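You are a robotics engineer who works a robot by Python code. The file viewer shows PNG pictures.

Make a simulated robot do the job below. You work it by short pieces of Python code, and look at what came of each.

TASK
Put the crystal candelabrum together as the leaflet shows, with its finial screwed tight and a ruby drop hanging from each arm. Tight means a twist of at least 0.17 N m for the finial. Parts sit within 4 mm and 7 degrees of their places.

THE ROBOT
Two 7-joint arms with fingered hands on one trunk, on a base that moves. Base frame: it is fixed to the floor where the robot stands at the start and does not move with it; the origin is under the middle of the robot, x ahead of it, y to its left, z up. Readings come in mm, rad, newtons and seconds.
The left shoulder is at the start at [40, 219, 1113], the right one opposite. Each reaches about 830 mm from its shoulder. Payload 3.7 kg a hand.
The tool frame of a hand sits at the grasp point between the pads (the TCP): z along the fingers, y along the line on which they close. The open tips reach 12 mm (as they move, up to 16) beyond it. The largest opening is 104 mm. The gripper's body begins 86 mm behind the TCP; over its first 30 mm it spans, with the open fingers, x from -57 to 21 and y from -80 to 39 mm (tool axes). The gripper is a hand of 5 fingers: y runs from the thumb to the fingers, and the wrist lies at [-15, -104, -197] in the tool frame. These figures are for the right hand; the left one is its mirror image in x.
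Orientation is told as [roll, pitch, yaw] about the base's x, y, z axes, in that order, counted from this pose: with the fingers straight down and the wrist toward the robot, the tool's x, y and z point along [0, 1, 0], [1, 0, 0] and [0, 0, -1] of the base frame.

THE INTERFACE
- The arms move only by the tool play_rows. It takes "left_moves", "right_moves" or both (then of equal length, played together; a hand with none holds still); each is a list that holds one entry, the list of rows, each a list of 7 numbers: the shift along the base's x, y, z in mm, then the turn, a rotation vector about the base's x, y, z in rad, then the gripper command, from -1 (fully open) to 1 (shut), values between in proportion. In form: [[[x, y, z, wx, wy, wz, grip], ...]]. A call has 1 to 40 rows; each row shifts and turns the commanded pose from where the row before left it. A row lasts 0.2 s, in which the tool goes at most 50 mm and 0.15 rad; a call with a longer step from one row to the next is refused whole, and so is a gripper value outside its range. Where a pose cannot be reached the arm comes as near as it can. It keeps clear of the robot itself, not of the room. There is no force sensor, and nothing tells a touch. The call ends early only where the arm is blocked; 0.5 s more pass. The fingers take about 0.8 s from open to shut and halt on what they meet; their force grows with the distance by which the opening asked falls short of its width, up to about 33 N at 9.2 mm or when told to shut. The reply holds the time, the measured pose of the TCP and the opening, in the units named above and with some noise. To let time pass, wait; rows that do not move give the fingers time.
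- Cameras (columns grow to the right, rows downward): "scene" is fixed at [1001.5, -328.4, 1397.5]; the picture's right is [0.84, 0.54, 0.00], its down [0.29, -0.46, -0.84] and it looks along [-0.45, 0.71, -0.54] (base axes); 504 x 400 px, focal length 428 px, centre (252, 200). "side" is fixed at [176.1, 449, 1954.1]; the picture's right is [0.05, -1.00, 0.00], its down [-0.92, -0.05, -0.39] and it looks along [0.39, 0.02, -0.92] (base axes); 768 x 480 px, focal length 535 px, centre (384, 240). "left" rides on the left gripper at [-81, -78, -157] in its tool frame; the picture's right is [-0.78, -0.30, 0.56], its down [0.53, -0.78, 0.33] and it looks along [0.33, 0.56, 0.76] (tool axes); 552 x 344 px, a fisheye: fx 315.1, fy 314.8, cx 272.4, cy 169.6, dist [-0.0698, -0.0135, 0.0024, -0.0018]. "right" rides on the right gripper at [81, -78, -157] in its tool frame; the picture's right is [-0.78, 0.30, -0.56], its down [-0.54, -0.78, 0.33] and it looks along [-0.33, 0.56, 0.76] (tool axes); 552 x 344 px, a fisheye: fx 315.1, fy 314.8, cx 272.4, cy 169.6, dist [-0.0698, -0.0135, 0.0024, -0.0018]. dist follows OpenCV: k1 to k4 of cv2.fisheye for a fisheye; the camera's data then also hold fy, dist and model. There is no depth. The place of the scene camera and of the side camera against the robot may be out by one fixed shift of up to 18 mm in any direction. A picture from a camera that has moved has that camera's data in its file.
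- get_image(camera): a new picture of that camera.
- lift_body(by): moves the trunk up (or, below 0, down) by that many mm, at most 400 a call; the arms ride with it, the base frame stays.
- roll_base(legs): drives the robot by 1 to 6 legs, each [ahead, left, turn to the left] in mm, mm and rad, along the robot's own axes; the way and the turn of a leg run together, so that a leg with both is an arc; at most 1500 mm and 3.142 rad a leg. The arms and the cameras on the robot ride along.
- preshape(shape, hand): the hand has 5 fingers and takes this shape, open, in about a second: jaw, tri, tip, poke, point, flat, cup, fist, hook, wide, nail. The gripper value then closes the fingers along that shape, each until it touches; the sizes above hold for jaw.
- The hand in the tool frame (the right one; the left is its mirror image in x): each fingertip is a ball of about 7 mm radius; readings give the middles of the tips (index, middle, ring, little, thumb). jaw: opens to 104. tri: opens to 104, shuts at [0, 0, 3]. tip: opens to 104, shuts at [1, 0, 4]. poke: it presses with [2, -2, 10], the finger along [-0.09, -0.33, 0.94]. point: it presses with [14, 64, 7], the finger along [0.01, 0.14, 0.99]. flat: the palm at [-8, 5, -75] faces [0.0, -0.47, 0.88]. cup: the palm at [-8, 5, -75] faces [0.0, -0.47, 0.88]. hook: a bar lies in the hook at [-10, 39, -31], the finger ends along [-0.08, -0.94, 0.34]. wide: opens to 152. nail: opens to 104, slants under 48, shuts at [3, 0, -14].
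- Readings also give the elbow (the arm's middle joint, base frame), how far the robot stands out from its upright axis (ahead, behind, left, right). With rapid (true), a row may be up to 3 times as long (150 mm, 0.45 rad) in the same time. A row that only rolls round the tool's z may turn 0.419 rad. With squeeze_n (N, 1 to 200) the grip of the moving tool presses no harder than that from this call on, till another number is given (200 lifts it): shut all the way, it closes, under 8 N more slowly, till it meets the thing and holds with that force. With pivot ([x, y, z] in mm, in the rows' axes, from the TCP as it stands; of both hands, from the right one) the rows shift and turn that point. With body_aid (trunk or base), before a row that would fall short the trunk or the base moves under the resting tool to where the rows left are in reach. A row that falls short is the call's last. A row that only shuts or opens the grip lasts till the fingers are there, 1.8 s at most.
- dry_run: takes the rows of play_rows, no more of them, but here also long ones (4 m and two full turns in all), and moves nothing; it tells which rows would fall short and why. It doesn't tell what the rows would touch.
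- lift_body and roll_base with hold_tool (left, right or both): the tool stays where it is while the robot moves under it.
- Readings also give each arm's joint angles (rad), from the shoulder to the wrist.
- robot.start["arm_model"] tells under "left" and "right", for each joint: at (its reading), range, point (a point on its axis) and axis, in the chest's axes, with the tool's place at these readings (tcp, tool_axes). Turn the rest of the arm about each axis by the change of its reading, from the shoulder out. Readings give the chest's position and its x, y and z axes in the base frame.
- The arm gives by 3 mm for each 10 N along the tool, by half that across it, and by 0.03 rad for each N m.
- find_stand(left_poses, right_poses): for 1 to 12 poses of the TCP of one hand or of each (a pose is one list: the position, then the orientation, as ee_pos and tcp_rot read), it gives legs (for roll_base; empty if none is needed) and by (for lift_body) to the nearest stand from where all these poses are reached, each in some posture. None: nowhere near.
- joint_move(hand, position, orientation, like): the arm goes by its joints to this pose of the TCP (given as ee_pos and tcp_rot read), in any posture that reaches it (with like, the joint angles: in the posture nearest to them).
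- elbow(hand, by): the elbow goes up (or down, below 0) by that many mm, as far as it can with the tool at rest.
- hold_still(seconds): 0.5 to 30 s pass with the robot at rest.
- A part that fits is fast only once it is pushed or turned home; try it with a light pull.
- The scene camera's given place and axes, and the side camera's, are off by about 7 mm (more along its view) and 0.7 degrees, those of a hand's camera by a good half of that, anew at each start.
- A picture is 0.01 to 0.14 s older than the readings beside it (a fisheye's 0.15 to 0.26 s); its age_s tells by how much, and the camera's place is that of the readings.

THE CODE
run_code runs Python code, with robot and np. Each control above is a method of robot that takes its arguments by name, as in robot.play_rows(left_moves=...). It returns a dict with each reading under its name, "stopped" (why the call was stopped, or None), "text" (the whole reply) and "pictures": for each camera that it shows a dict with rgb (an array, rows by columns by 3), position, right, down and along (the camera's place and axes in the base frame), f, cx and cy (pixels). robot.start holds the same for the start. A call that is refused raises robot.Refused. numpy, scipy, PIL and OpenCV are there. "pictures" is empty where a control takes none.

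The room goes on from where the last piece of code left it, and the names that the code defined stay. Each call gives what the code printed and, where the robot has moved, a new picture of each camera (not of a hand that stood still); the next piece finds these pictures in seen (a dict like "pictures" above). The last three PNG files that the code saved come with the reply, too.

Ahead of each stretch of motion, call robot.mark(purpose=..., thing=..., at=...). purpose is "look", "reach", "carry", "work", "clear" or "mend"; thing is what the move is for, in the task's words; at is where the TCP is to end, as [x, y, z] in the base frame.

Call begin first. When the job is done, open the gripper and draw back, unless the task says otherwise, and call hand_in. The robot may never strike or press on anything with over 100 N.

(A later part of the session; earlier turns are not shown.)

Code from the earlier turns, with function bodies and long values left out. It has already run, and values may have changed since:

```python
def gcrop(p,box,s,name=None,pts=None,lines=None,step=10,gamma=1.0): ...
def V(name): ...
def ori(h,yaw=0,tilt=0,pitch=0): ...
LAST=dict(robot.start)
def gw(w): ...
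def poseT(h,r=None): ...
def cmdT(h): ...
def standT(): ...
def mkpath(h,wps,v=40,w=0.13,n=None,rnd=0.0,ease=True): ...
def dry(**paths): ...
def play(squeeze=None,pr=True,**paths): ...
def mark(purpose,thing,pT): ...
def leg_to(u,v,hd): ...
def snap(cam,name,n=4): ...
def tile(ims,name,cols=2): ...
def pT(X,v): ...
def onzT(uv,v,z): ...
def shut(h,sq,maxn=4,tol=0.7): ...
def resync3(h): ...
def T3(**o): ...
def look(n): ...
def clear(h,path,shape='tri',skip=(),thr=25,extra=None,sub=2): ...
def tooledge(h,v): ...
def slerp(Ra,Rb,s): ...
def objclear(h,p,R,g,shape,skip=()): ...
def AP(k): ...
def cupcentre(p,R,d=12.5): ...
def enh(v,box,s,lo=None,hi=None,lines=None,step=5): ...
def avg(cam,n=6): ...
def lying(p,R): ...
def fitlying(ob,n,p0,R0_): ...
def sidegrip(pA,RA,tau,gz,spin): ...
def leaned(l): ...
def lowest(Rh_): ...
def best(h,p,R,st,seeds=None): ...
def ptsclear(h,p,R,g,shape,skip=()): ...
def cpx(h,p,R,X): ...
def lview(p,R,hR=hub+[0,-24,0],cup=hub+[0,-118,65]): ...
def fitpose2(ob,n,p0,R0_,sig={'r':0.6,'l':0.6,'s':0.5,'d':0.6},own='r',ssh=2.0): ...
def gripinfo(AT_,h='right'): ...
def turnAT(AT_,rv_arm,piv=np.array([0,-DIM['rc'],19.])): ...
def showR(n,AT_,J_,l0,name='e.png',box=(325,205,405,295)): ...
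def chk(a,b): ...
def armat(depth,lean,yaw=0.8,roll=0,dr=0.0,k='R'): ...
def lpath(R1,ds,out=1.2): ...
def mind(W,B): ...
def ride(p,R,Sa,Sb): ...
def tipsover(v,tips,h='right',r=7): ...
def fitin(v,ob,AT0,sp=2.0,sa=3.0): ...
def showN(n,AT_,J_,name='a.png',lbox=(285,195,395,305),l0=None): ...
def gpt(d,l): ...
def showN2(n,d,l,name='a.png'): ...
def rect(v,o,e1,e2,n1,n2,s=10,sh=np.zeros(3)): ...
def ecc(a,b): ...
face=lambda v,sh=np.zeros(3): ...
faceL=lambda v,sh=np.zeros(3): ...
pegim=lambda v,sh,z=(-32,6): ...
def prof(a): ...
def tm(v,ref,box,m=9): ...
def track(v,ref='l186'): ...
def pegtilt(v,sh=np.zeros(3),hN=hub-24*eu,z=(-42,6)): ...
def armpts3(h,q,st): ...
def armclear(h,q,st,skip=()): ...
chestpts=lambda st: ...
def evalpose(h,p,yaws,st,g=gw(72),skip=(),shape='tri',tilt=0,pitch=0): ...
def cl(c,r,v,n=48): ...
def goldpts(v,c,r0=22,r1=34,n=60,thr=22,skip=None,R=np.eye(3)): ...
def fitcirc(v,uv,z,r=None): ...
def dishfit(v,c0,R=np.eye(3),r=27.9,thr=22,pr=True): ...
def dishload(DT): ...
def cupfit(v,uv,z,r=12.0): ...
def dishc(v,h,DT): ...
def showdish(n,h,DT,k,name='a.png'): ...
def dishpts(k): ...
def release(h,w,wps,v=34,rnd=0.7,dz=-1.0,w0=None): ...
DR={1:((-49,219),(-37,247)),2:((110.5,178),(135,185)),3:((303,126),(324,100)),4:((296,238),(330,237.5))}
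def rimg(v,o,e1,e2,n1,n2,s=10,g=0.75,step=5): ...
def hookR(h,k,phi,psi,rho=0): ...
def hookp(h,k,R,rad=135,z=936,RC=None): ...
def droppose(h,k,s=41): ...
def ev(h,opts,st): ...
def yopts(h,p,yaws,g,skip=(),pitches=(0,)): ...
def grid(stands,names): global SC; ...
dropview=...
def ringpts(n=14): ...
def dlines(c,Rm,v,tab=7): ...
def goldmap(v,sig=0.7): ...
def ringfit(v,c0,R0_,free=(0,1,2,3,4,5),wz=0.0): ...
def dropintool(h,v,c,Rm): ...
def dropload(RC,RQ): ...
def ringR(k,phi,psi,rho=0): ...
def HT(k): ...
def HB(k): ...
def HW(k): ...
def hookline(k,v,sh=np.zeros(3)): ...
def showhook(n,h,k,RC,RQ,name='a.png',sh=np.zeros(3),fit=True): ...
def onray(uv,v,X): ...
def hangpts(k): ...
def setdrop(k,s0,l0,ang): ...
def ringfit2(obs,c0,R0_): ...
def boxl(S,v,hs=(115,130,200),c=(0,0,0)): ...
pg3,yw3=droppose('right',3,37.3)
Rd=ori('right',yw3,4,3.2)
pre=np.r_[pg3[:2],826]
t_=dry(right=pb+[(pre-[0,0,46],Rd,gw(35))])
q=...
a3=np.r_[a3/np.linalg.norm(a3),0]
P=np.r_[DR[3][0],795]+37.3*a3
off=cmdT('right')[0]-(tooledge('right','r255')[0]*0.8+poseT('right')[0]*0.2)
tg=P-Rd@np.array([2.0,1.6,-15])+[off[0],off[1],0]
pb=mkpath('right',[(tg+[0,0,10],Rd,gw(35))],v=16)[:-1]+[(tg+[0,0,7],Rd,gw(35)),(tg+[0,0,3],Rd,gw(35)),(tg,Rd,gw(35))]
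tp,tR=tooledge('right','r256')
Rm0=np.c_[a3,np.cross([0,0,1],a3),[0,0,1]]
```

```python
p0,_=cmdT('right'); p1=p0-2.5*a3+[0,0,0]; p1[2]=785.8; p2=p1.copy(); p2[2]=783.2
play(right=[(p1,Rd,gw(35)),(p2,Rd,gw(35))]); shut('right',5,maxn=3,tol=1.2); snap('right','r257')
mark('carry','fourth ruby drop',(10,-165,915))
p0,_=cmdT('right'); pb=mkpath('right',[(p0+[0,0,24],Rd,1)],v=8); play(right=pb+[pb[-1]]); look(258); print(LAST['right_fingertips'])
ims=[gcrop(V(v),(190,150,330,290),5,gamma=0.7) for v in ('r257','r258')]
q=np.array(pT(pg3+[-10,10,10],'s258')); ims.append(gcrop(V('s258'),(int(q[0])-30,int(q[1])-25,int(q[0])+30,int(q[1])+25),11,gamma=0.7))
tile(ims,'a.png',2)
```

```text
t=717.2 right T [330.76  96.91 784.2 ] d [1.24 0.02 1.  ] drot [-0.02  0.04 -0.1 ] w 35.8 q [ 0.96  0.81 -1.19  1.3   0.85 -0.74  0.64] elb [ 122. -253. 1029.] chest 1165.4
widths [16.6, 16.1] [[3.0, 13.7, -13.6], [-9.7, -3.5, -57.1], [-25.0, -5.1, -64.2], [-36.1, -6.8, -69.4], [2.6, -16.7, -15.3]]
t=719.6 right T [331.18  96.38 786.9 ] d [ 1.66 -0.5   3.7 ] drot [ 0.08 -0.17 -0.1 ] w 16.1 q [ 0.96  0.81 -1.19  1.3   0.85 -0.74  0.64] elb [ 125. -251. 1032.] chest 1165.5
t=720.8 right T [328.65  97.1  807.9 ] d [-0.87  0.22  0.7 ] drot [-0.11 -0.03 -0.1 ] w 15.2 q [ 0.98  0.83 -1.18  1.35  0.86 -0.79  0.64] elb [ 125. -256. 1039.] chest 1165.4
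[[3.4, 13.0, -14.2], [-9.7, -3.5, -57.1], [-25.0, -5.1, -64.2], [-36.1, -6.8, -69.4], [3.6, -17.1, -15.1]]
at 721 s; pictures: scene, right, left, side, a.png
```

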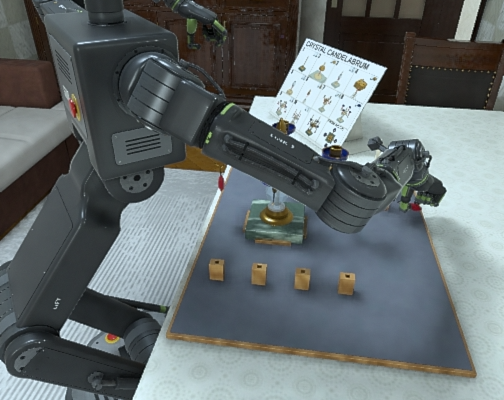

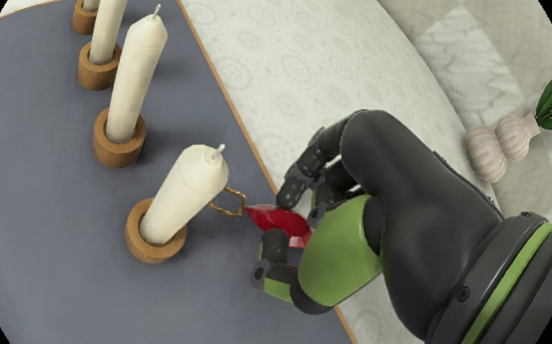

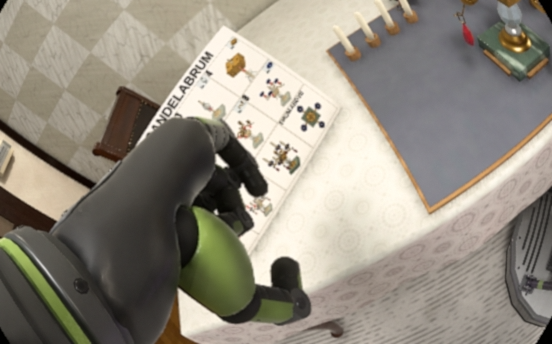

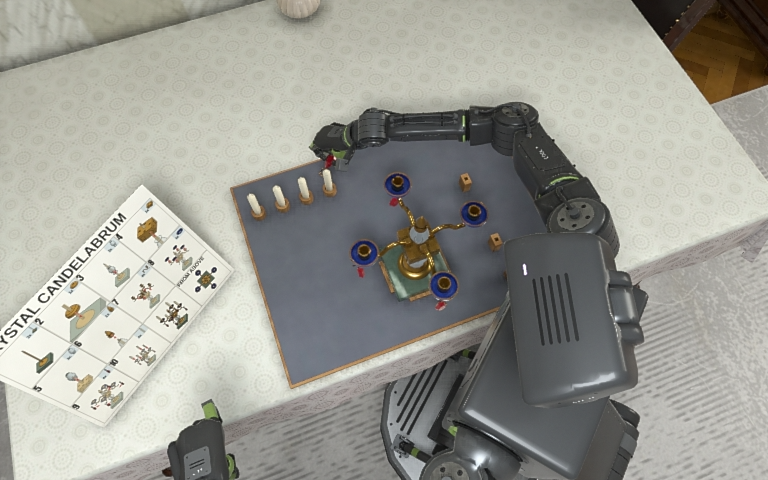

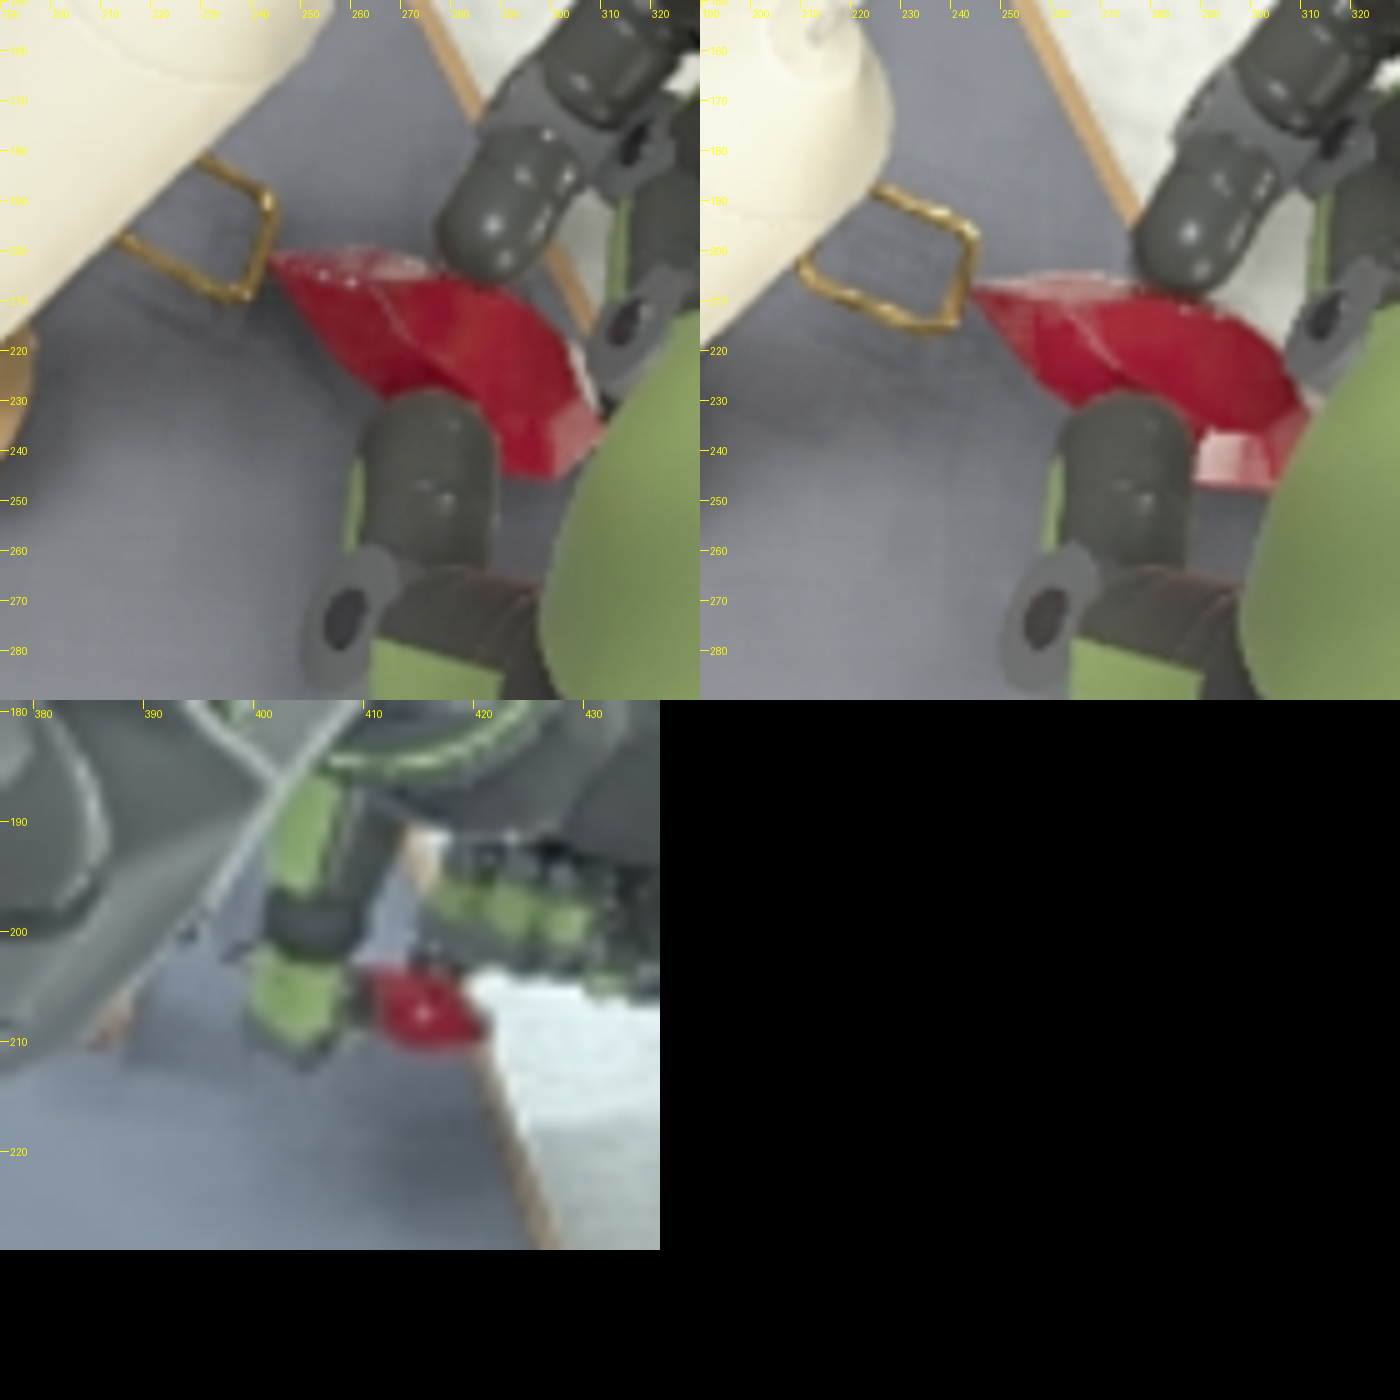

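```python
tp,tR=tooledge('right','r258'); c0=onzT((226,200),'r258',tp[2]+9)
print(np.round(dlines(c0,Rm0,'r258')[0],1))
obs={'r258':[((9,7),(246,195.5)),((9,-7),(240,217.5)),((-9,-7),(209,205)),((10.5,0),(244,208)),((0,7),(231,190)),((53,-8.5),(305,249))]}
c,Rm=ringfit2(obs,c0,Rm0); RC,RQ=dropintool('right','r258',c,Rm); print(np.round(RC,1),np.round(RQ,2),'body',np.round(RC+35*RQ[:,0],1))
gcrop(V('r258'),(190,150,330,290),6,'a.png',gamma=0.7,lines=dlines(c,Rm,'r258')[:2])
st=standT()
for phi,psi,rho in ((35,15,10),(35,25,20),(35,30,25),(45,25,20),(25,25,20)):
    R=ringR('R',phi,psi,rho)@RQ.T; pp=HB('R')+[0,-7,1]-R@RC; print(phi,psi,rho,best('right',pp,R,st,seeds=[[0.7,1.3,-1.1,2.1,1.5,-0.5,0.3],LAST['right_joint angles']]),objclear('right',pp,R,gw(40),'tri'))
```

```text
[[207.3 202.3]
 [216.7 181.9]
 [243.7 197.8]
 [235.6 218.3]
 [207.3 202.3]]
res [-0.5  0.7 -0.7  0.7  0.1 -0.5  0.8  0.1  0.2 -0.6  0.1 -0.4] rot [-0.1 -0.9  5. ]
[ 34.7  -7.  -11.5] [[-0.99  0.08  0.08]
 [ 0.09  0.99  0.06]
 [-0.08  0.06 -0.99]] body [ -0.   -3.9 -14.3]
35 15 10 [(0.09, array([ 0.11,  1.89, -1.64,  2.42,  1.4 ,  1.02,  0.6 ])), (0.07, array([ 1.61,  2.48, -2.5 ,  2.42, -0.16,  0.27,  2.  ]))] (33.7, 'thumb', 'armR')
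35 25 20 [(0.24, array([ 0.26,  1.88, -1.62,  2.27,  1.05,  0.92,  0.81])), (0.24, array([ 0.64,  1.91, -1.91,  2.27,  0.94,  0.81,  0.91]))] (32.4, 'index', 'armR')
35 30 25 [(0.32, array([ 0.19,  1.86, -1.48,  2.2 ,  0.91,  0.95,  0.9 ])), (0.06, array([ 2.02,  2.51, -2.46,  2.2 ,  2.41, -0.82, -0.72]))] (31.5, 'index', 'armR')
45 25 20 [(0.14, array([ 0.22,  1.99, -1.55,  2.37,  1.16,  0.79,  0.67])), (0.14, array([ 1.11,  2.12, -2.13,  2.37,  0.6 ,  0.44,  1.17]))] (31.9, 'thumb', 'armR')
25 25 20 [(0.34, array([ 0.29,  1.77, -1.67,  2.18,  1.  ,  1.06,  0.92])), (0.34, array([ 0.25,  1.77, -1.63,  2.18,  1.  ,  1.07,  0.91]))] (31.9, 'index', 'armR')
at 721 s; pictures: a.png
```

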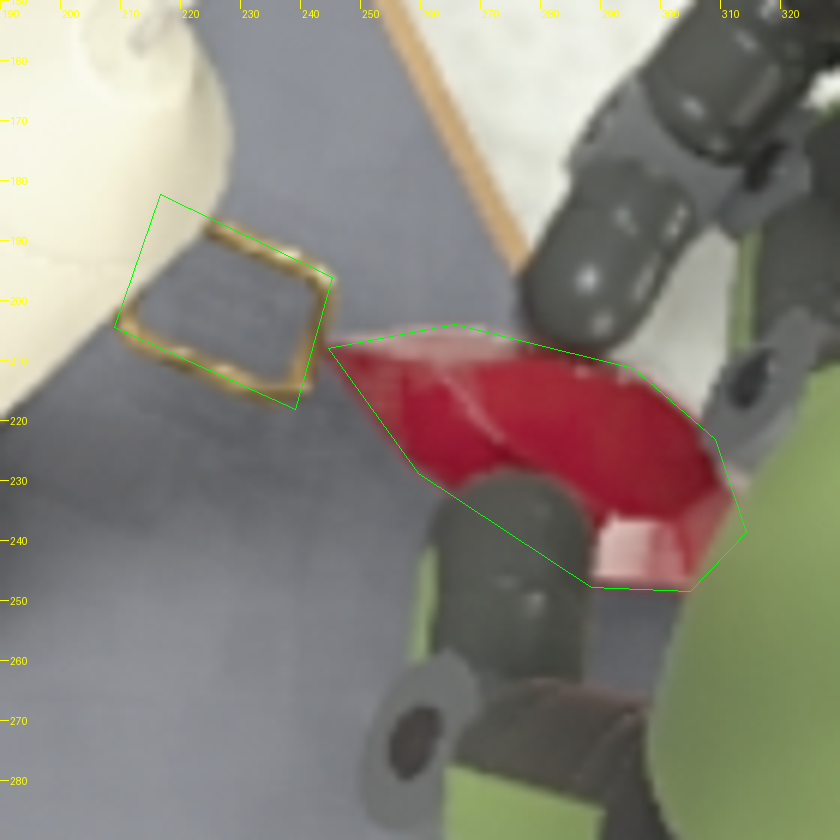

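```python
SF=(-440,40,1165,-8); S0=standT(); p0,_=cmdT('right'); pl0=p0+[4,-10,75]
grid([SF],['hR2','c0','c3','uR','uF','uN','uL'])
qq=best('right',pl0,Rd,S0,seeds=[LAST['right_joint angles']])[0][1]
for f in np.linspace(0,1,6):
    S=tuple(np.array(S0)*(1-f)+np.array(SF)*f)
    pl,Rl_=ride(*poseT('left'),S0,S); pr_,Rr_=ride(pl0,Rd,S0,S)
    print(np.round(S),np.round(pl),objclear('left',pl,Rl_,gw(42),'tri'),np.round(pr_),objclear('right',pr_,Rr_,gw(20),'tri'),armclear('right',qq,S))
for phi,psi,rho in ((35,0,0),(35,15,0),(35,15,10),(35,25,10),(45,15,0)):
    R=ringR('R',phi,psi,rho)@RQ.T; pp=HB('R')+[0,-7,1]-R@RC; print(phi,psi,rho,best('right',pp,R,SF,seeds=[qq]),objclear('right',pp,R,gw(40),'tri'))
print(leg_to(SF[0],SF[1],SF[3]))
```

```text
(-440, 40, 1165, -8) hR2  0.83 c0  1.02 c3  0.87 uR  0.65 uF  0.69 uN  0.43 uL  0.54
[-333.  -61. 1165.   39.] [-248.  434. 1082.] (1000000000.0,) [334.  87. 882.] (57.9, 'thumb', 'candle3') ((89, 'dishF'), [134.0, -273.0, 1061.0])
[-354.  -41. 1165.   30.] [-189.  433. 1082.] (1000000000.0,) [327.  -4. 882.] (66.9, 'cam', 'dishF') ((101, 'dishF'), [71.0, -326.0, 1061.0])
[-376.  -21. 1165.   20.] [-135.  420. 1082.] (286.3, 'index', 'dishL') [303. -96. 882.] (67.7, 'cam', 'dishF') ((123, 'dishR'), [-3.0, -372.0, 1061.0])
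[-397.   -0. 1165.   11.] [ -87.  395. 1082.] (247.2, 'index', 'dishL') [ 260. -187.  882.] (85.9, 'thumb', 'stand4') ((133, 'dishR'), [-87.0, -408.0, 1060.0])
[-419.   20. 1165.    1.] [ -48.  359. 1082.] (205.5, 'index', 'dishL') [ 199. -272.  882.] (77.6, 'thumb', 'stand4') ((150, 'dishR'), [-179.0, -434.0, 1060.0])
[-440.   40. 1165.   -8.] [ -19.  314. 1082.] (162.6, 'index', 'dishL') [ 121. -349.  882.] (118.4, 'cam', 'dishR') ((183, 'dishR'), [-278.0, -446.0, 1060.0])
35 0 0 [(0.59, array([ 0.51,  1.  , -0.8 ,  1.92,  1.43, -0.47,  0.83]))] (33.7, 'thumb', 'armR')
35 15 0 [(0.81, array([ 0.53,  0.84, -0.64,  1.71,  1.79, -0.83,  0.31]))] (33.3, 'thumb', 'armR')
35 15 10 [(0.9, array([ 0.5 ,  0.75, -0.56,  1.61,  1.9 , -0.91,  0.02]))] (33.7, 'thumb', 'armR')
35 25 10 [(0.88, array([ 0.6 ,  0.67, -0.58,  1.44,  1.97, -1.13, -0.12]))] (33.1, 'index', 'armR')
45 15 0 [(0.73, array([ 0.64,  0.91, -0.77,  1.79,  1.63, -0.79,  0.43]))] (31.6, 'thumb', 'armR')
[-76.9359781633861, 132.287581761457, -0.8242753441689413]
at 721 s; pictures: none, as the robot has not moved
```

```python
pb=mkpath('right',[(pl0,Rd,1)],v=20); play(right=pb); w1=LAST['right_grip_width']
if w1>13.5:
    r=robot.roll_base(legs=[leg_to(SF[0],SF[1],SF[3])]); print(r['stopped']); LAST.update(r); resync3('left'); resync3('right')
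print(np.round(standT(),1),np.round(cmdT('right')[0],1),np.round(poseT('right')[0],1),LAST['right_joint angles'],LAST['right_grip_width']); look(259)
tp,tR=tooledge('right','r259'); c,Rm,sc,rv=ringfit('r259',tp+tR@RC,tR@RQ); print(np.round(tR.T@(c-tp),1),round(sc,1),np.round(rv,1))
tile([gcrop(V('r258'),(190,150,330,290),5,gamma=0.7),gcrop(V('r259'),(190,150,330,290),5,gamma=0.7,lines=dlines(c,Rm,'r259')[:2])],'a.png',2)
```

```text
t=722.4 right T [333.88  86.9  882.1 ] d [ 0.36  0.02 -0.1 ] drot [-0.07 -0.07  0.01] w 15.2 q [ 1.09  0.91 -1.15  1.47  0.96 -0.93  0.62] elb [ 134. -275. 1070.] chest 1165.1
None
[-438.2   43.4 1166.1   -9. ] [ 114.6 -356.   881.5] [ 114.3 -356.5  882. ] [1.094, 0.913, -1.152, 1.471, 0.963, -0.934, 0.616] 12.0
[22.9  5.2 16.3] 61.9 [18.9 12.4  8. ]
at 725 s; pictures: scene, right, left, side, a.png
```

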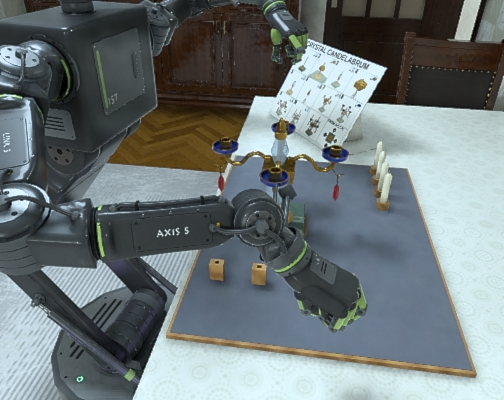

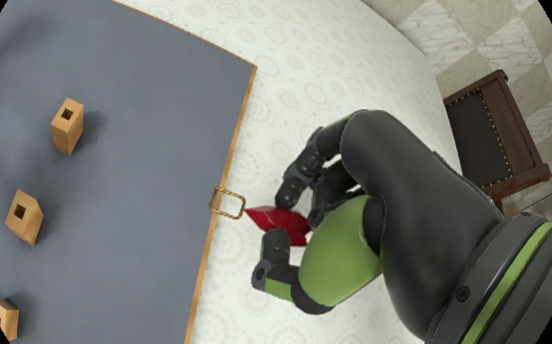

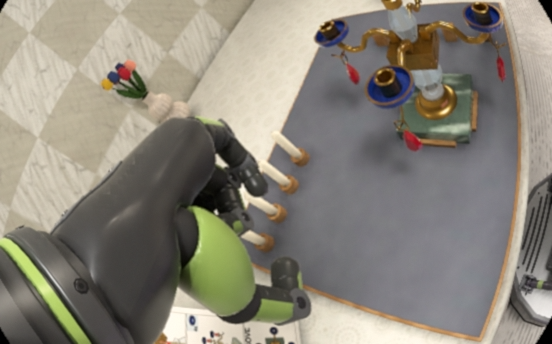

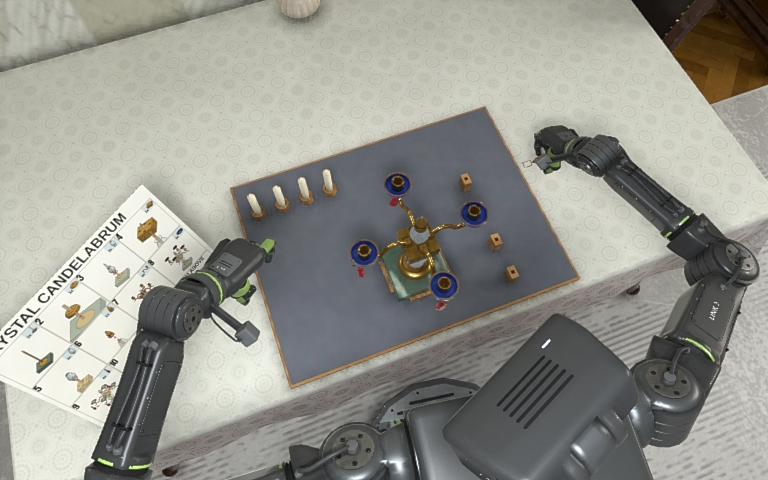

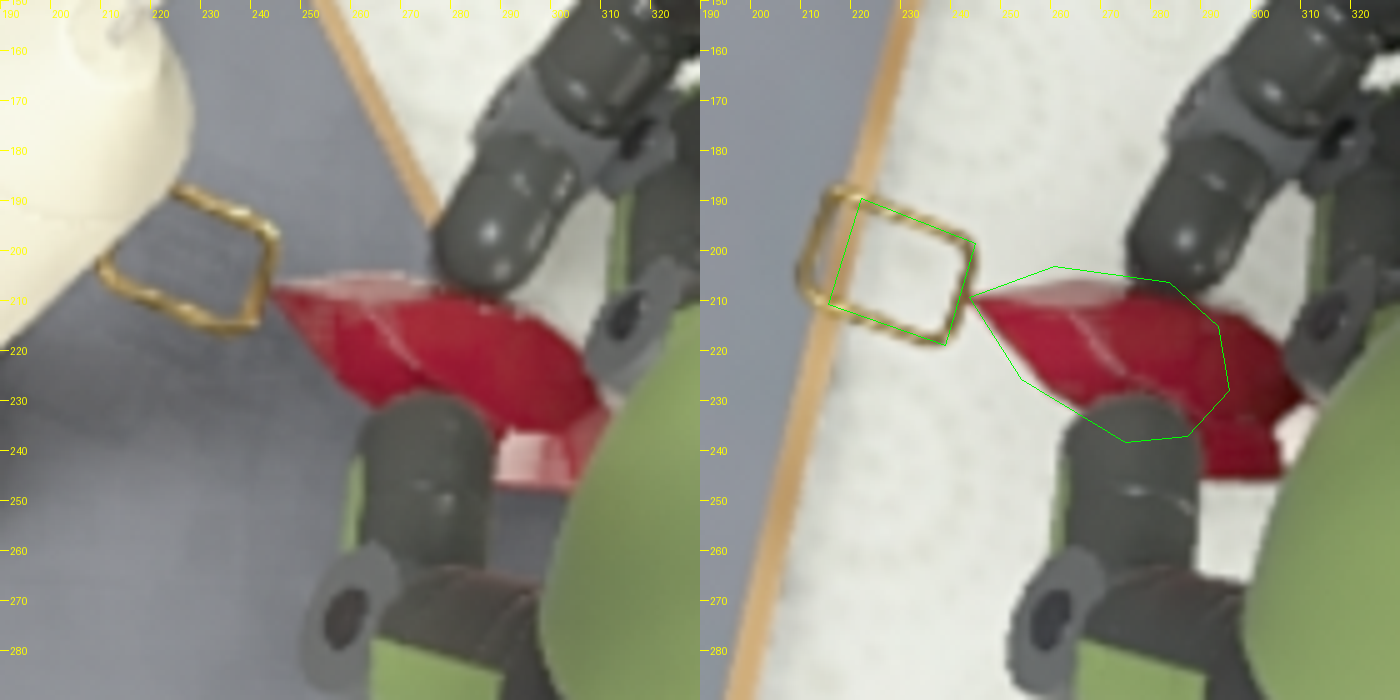

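```python
print(LAST['right_fingertips'])
obs={'r259':[((9,7),(245.5,198)),((9,-7),(238.5,219.5)),((-9,-7),(209,207.5)),((-9,7),(216,186.5)),((10.5,0),(244,209.5)),((53,-8.5),(306,246))]}
q=np.array(pT(tp+tR@RC,'d259')); gcrop(V('d259'),(int(q[0])-15,int(q[1])-15,int(q[0])+25,int(q[1])+15),20,'b.png',gamma=0.7,step=5,pts=dlines(tp+tR@RC,tR@RQ,'d259')[0][:4])
c,Rm=ringfit2(obs,tp+tR@RC,tR@RQ); RC,RQ=dropintool('right','r259',c,Rm); print(np.round(RC,1),np.round(RQ,2),'body',np.round(RC+35*RQ[:,0],1))
Rh=ringR('R',35,15,5)@RQ.T; app=HT('R')+17*HW('R')-Rh@RC; print(np.round(app,1))
p0,R0_=cmdT('right')
wps=[((60,-255,912),slerp(R0_,Rh,0.7),1),(app+[4,-22,6],Rh,1),(app,Rh,1)]
pb=mkpath('right',wps,v=26,w=0.13,rnd=0.9); clear('right',pb,extra=dropload(RC,RQ),thr=45); t_=dry(right=pb+[(app-26*HW('R')-[0,0,6],Rh,1)]); print(t_[:100])
```

```text
[[3.1, 13.6, -12.8], [-9.7, -3.5, -57.1], [-25.0, -5.1, -64.2], [-36.1, -6.8, -69.4], [0.9, -15.3, -15.3]]
res [-0.5 -0.1  0.1 -0.2 -0.1  0.3  0.3 -0.1  0.2 -0.1  0.   0.1] rot [ 3.3 -7.4  0. ]
[31.5 -3.9 -2.1] [[-0.97  0.09  0.21]
 [ 0.09  1.   -0.01]
 [-0.21  0.01 -0.98]] body [-2.6 -0.7 -9.4]
[   7.9 -167.5  922.2]
right 13 rows; close: {'armR': (11.1, 'load', 13), 'dishR': (21.6, 'load', 13)}
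every row is in reach
right fingertips at the last pose, as now bent (base frame): [[705.0, 279.0, 9
at 725 s; pictures: scene, side, b.png
```

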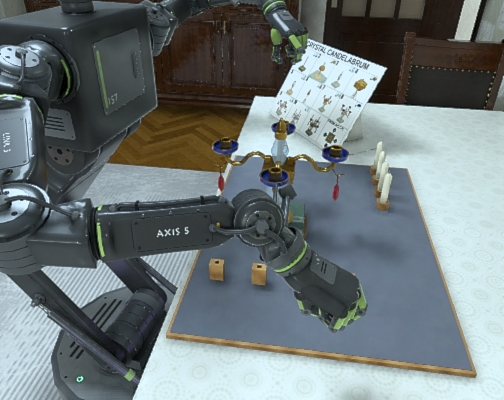

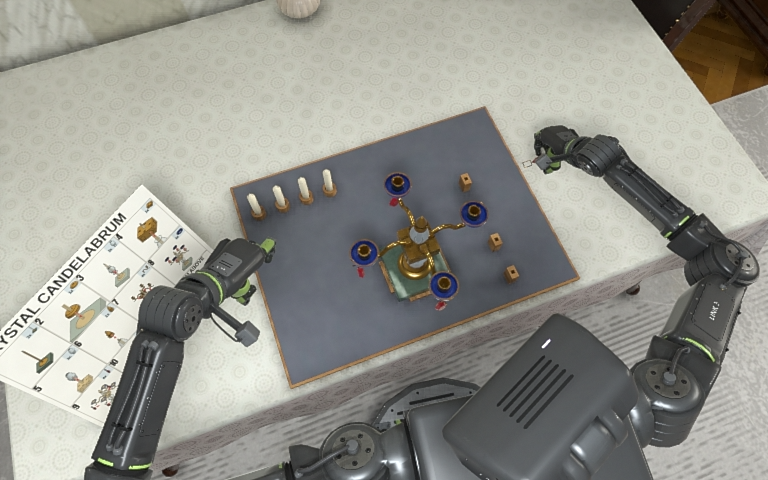

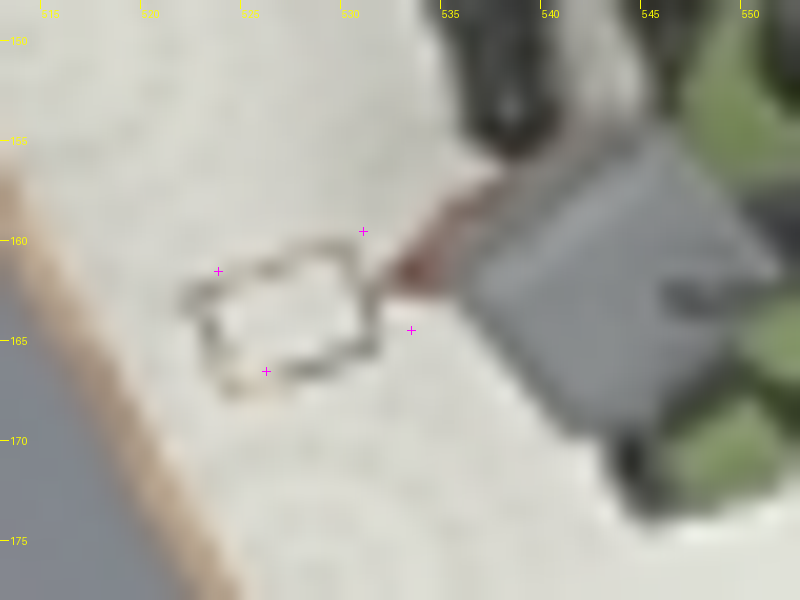

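```python
play(right=pb+[pb[-1]]); look(260); c,Rm=showhook(260,'right','R',RC,RQ)
```

```text
t=728.8 right T [   7.16 -169.57  920.6 ] d [-0.77 -2.02 -1.63] drot [-0.02 -0.09 -0.34] w 12.0 q [ 0.66  0.87 -0.78  1.51  2.23 -0.93 -0.03] elb [-333. -434.  994.] chest 1166.3
ring px [227.3 202.8] fit [228.5 202.5] score 51.5 rot [ 0.   0.  -4.7]
tip in ring frame [ -2.    4.4 -14.7] wire dir [ 0.04 -0.22  0.97] w 12.0
at 729 s; pictures: scene, right, left, side, a.png
```

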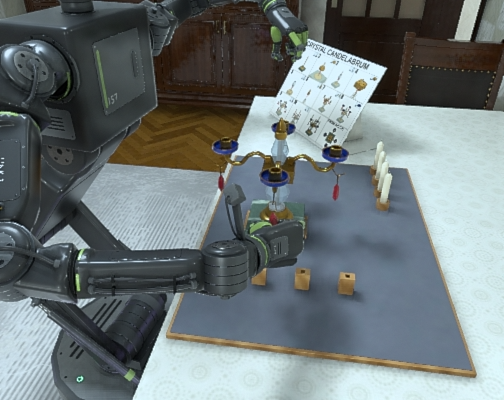

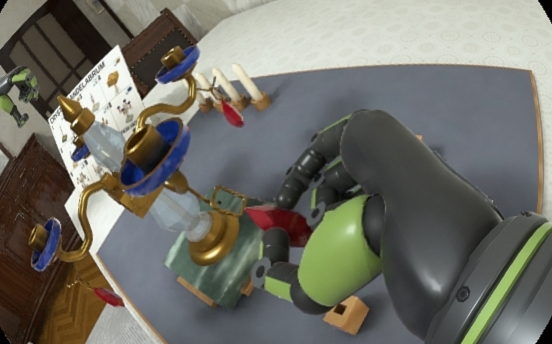

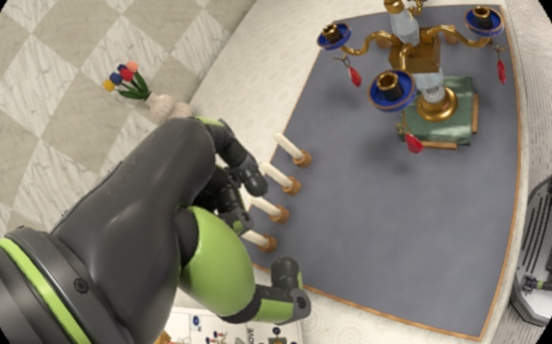

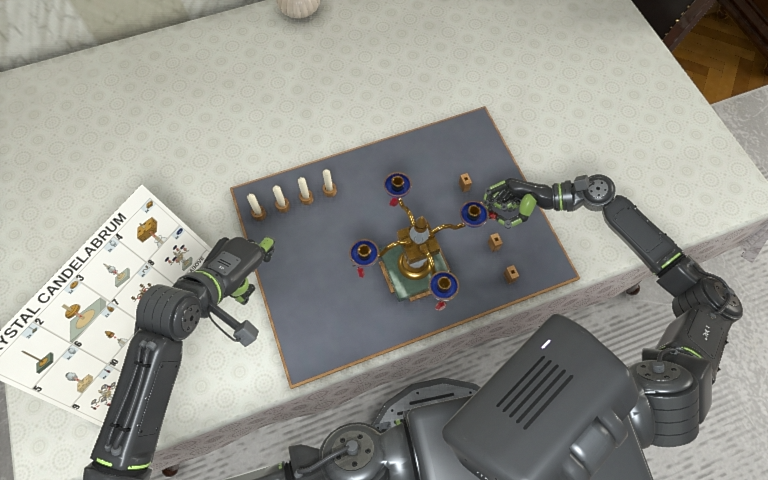

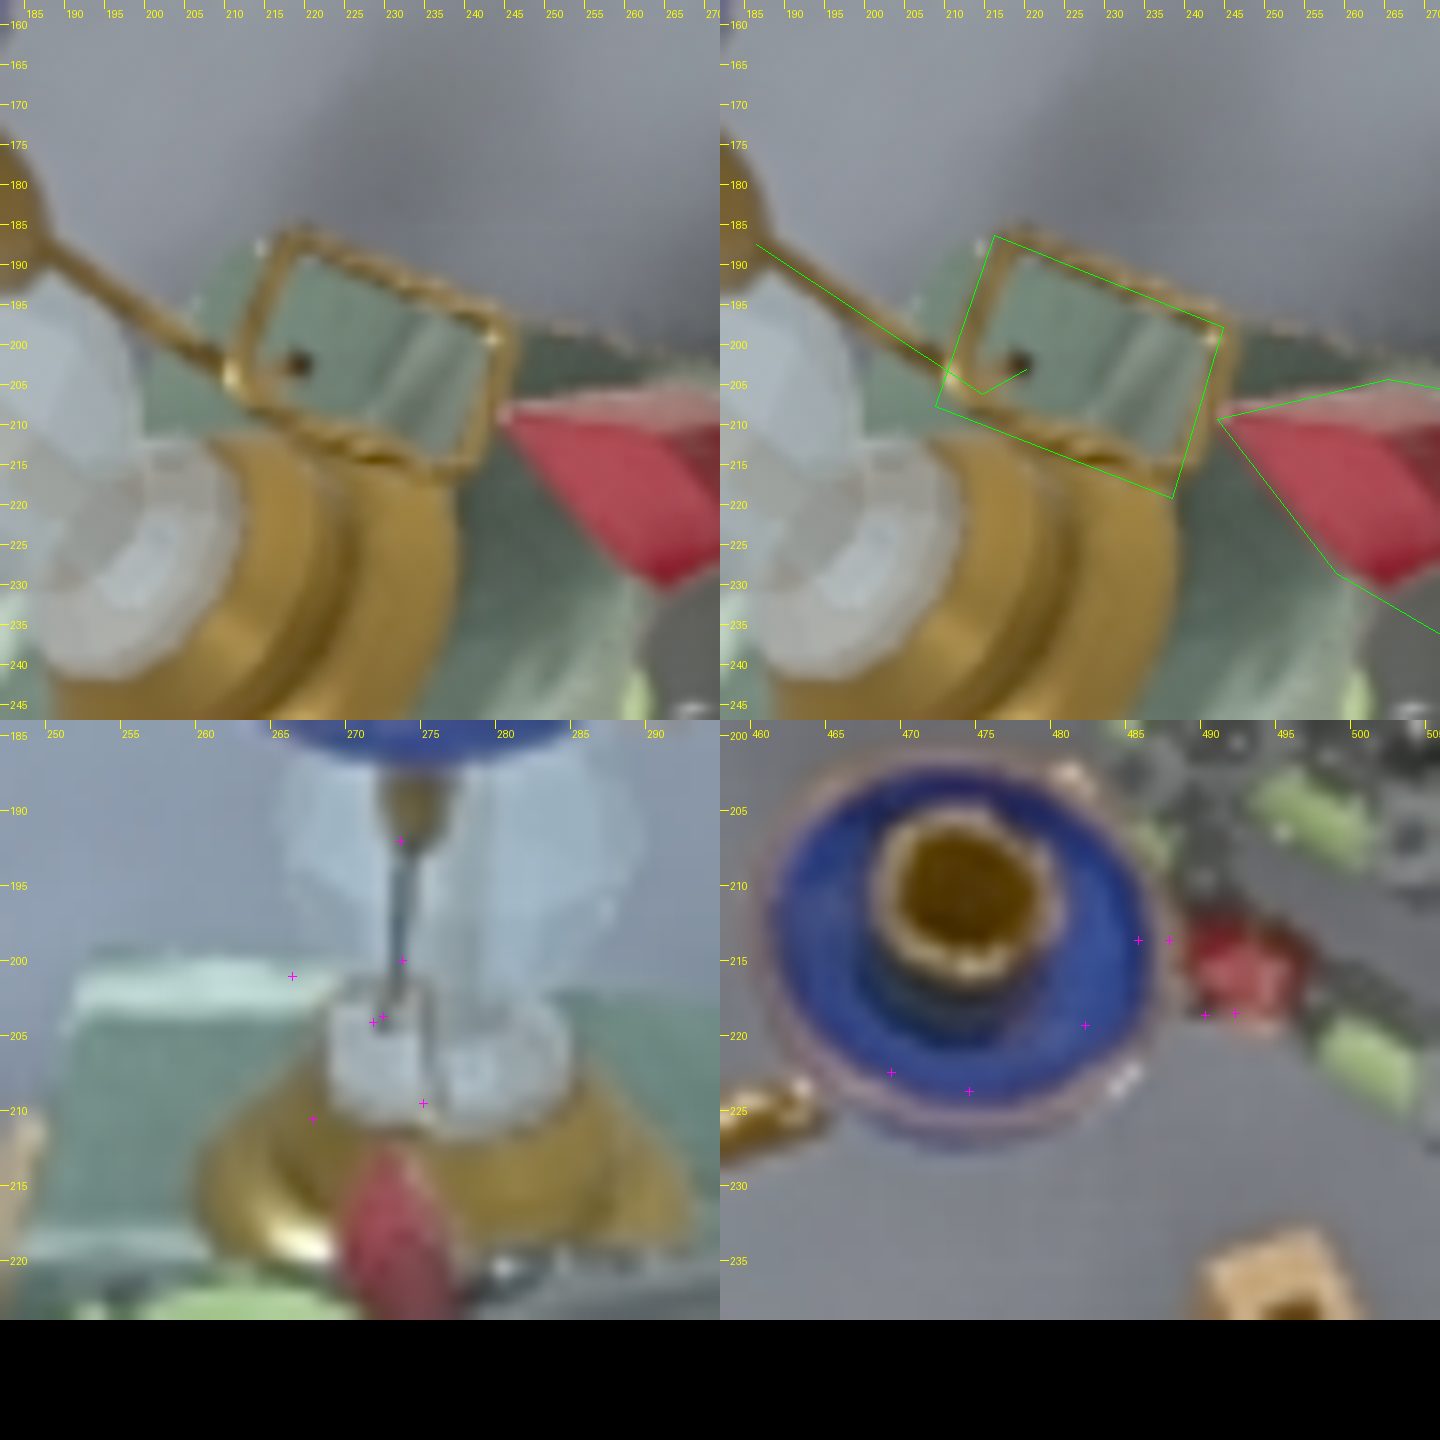

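```python
tp_=onray((219.5,202.4),'r260',HT('R')); c_=onray((228.4,201.3),'r260',c); d=c_-tp_; al=d@HW('R'); mv=-(d-al*HW('R')); print(al,mv); SH=tp_-HT('R')
RC,_=dropintool('right','r260',c_,Rm)
mark('work','fourth ruby drop',cmdT('right')[0]-25*HW('R'))
p0,_=cmdT('right'); pb=[(p0+0.7*mv*min(1,s_/5)-s_*HW('R'),Rh,1) for s_ in (2,6,11,15,18,19)]; play(right=pb+[pb[-1]]); look(261); c,Rm=showhook(261,'right','R',RC,RQ,sh=SH)
```

```text
15.62232899653345 [-0.21  1.19  2.  ]
t=730.3 right T [   7.84 -152.72  912.6 ] d [ 0.05 -2.35 -1.35] drot [-0.02 -0.09 -0.34] w 12.0 q [ 0.65  0.85 -0.8   1.52  2.19 -0.89 -0.01] elb [-329. -431.  993.] chest 1166.3
ring px [228.4 201.3] fit [228.7 203.1] score 49.2 rot [ 0.   0.  -3.9]
tip in ring frame [-0.2  0.4  0.6] wire dir [ 0.04 -0.22  0.97] w 12.0
at 730 s; pictures: scene, right, side, a.png
```

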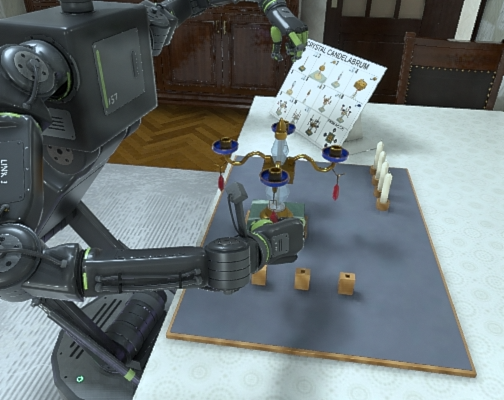

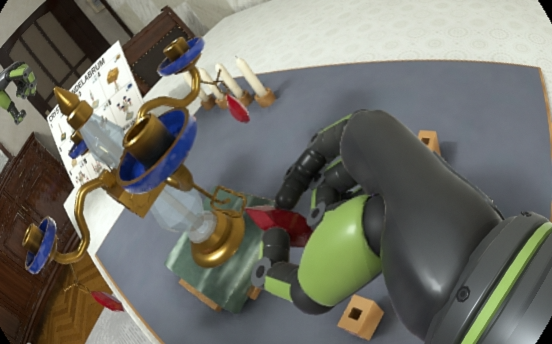

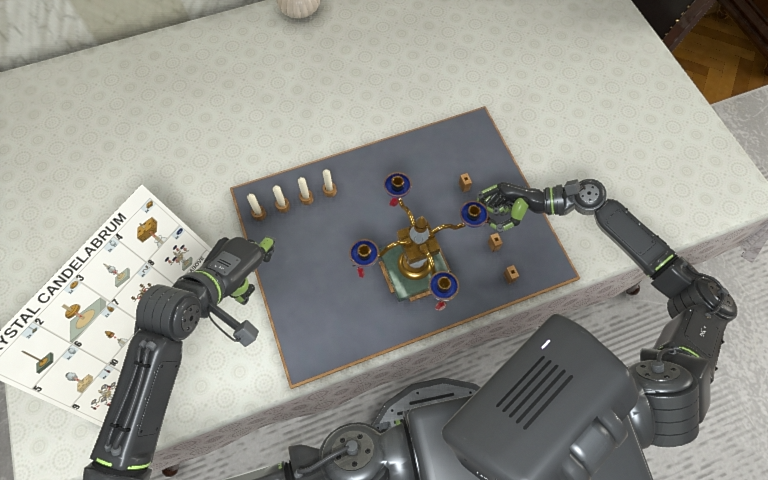

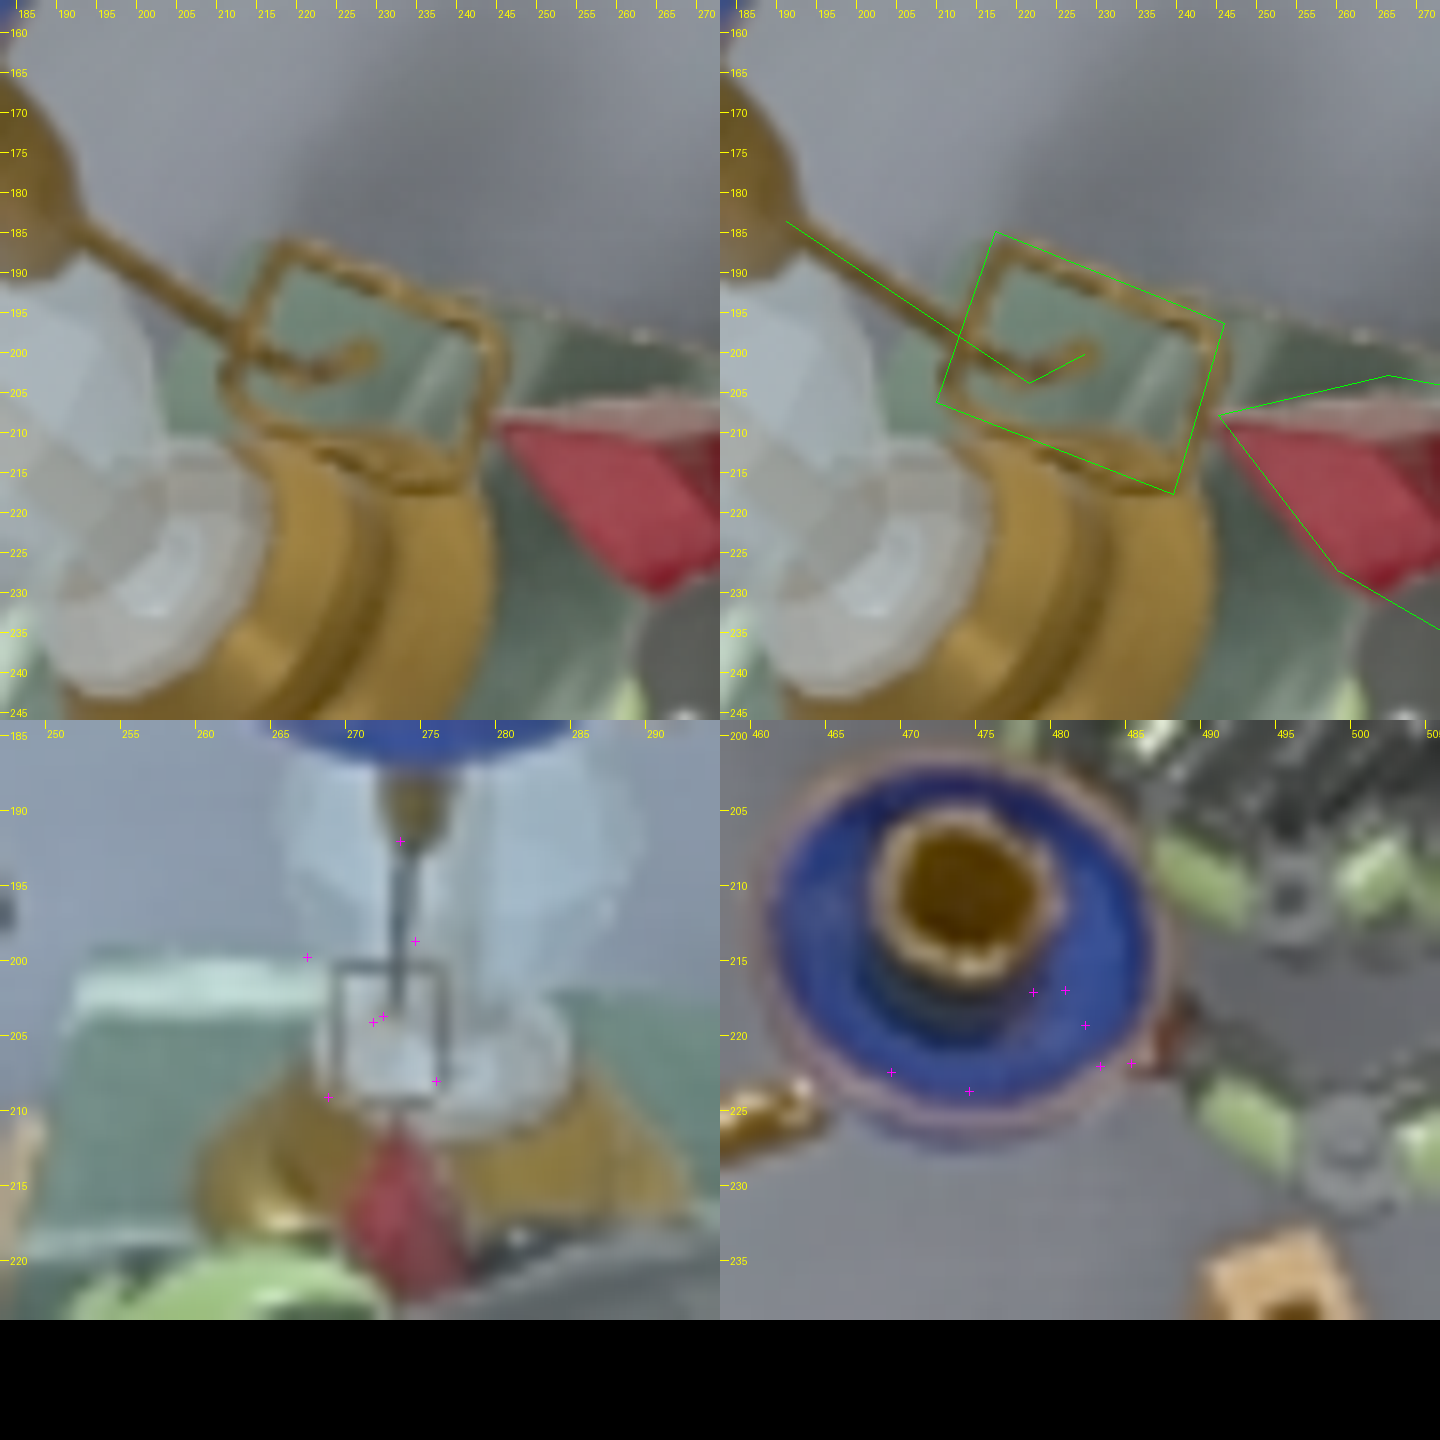

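```python
X=T3(r259=(227.3,202.8),d259=(527.2,163.8)); tp,tR=tooledge('right','r259'); print(X,np.round(tR.T@(X[0]-tp),1),np.round(RC,1))
p0,_=cmdT('right'); mv=-11.5*HW('R')+2.5*Rm[:,0]; print(mv)
pb=mkpath('right',[(p0+mv,Rh,1)],n=4); play(right=pb+[pb[-1]]); look(262); c,Rm=showhook(262,'right','R',RC,RQ,sh=SH)
```

```text
(array([ 122.6, -330.2,  870.6]), [[0.0, -0.0], [0.0, 0.0]]) [26.9  3.  12.3] [31.4 -3.  -2.6]
[ 0.58  8.56 -7.9 ]
t=731.4 right T [   9.   -142.26  906.8 ] d [ 0.64 -0.45  0.75] drot [-0.02 -0.09 -0.34] w 12.3 q [ 0.64  0.83 -0.81  1.52  2.18 -0.87 -0.02] elb [-329. -424.  986.] chest 1166.3
ring px [228.4 201.3] fit [228.7 203.2] score 51.1 rot [ 0.   0.  -2.2]
tip in ring frame [-1.6 -3.1 12.3] wire dir [ 0.04 -0.22  0.97] w 12.3
at 731 s; pictures: scene, right, side, a.png
```

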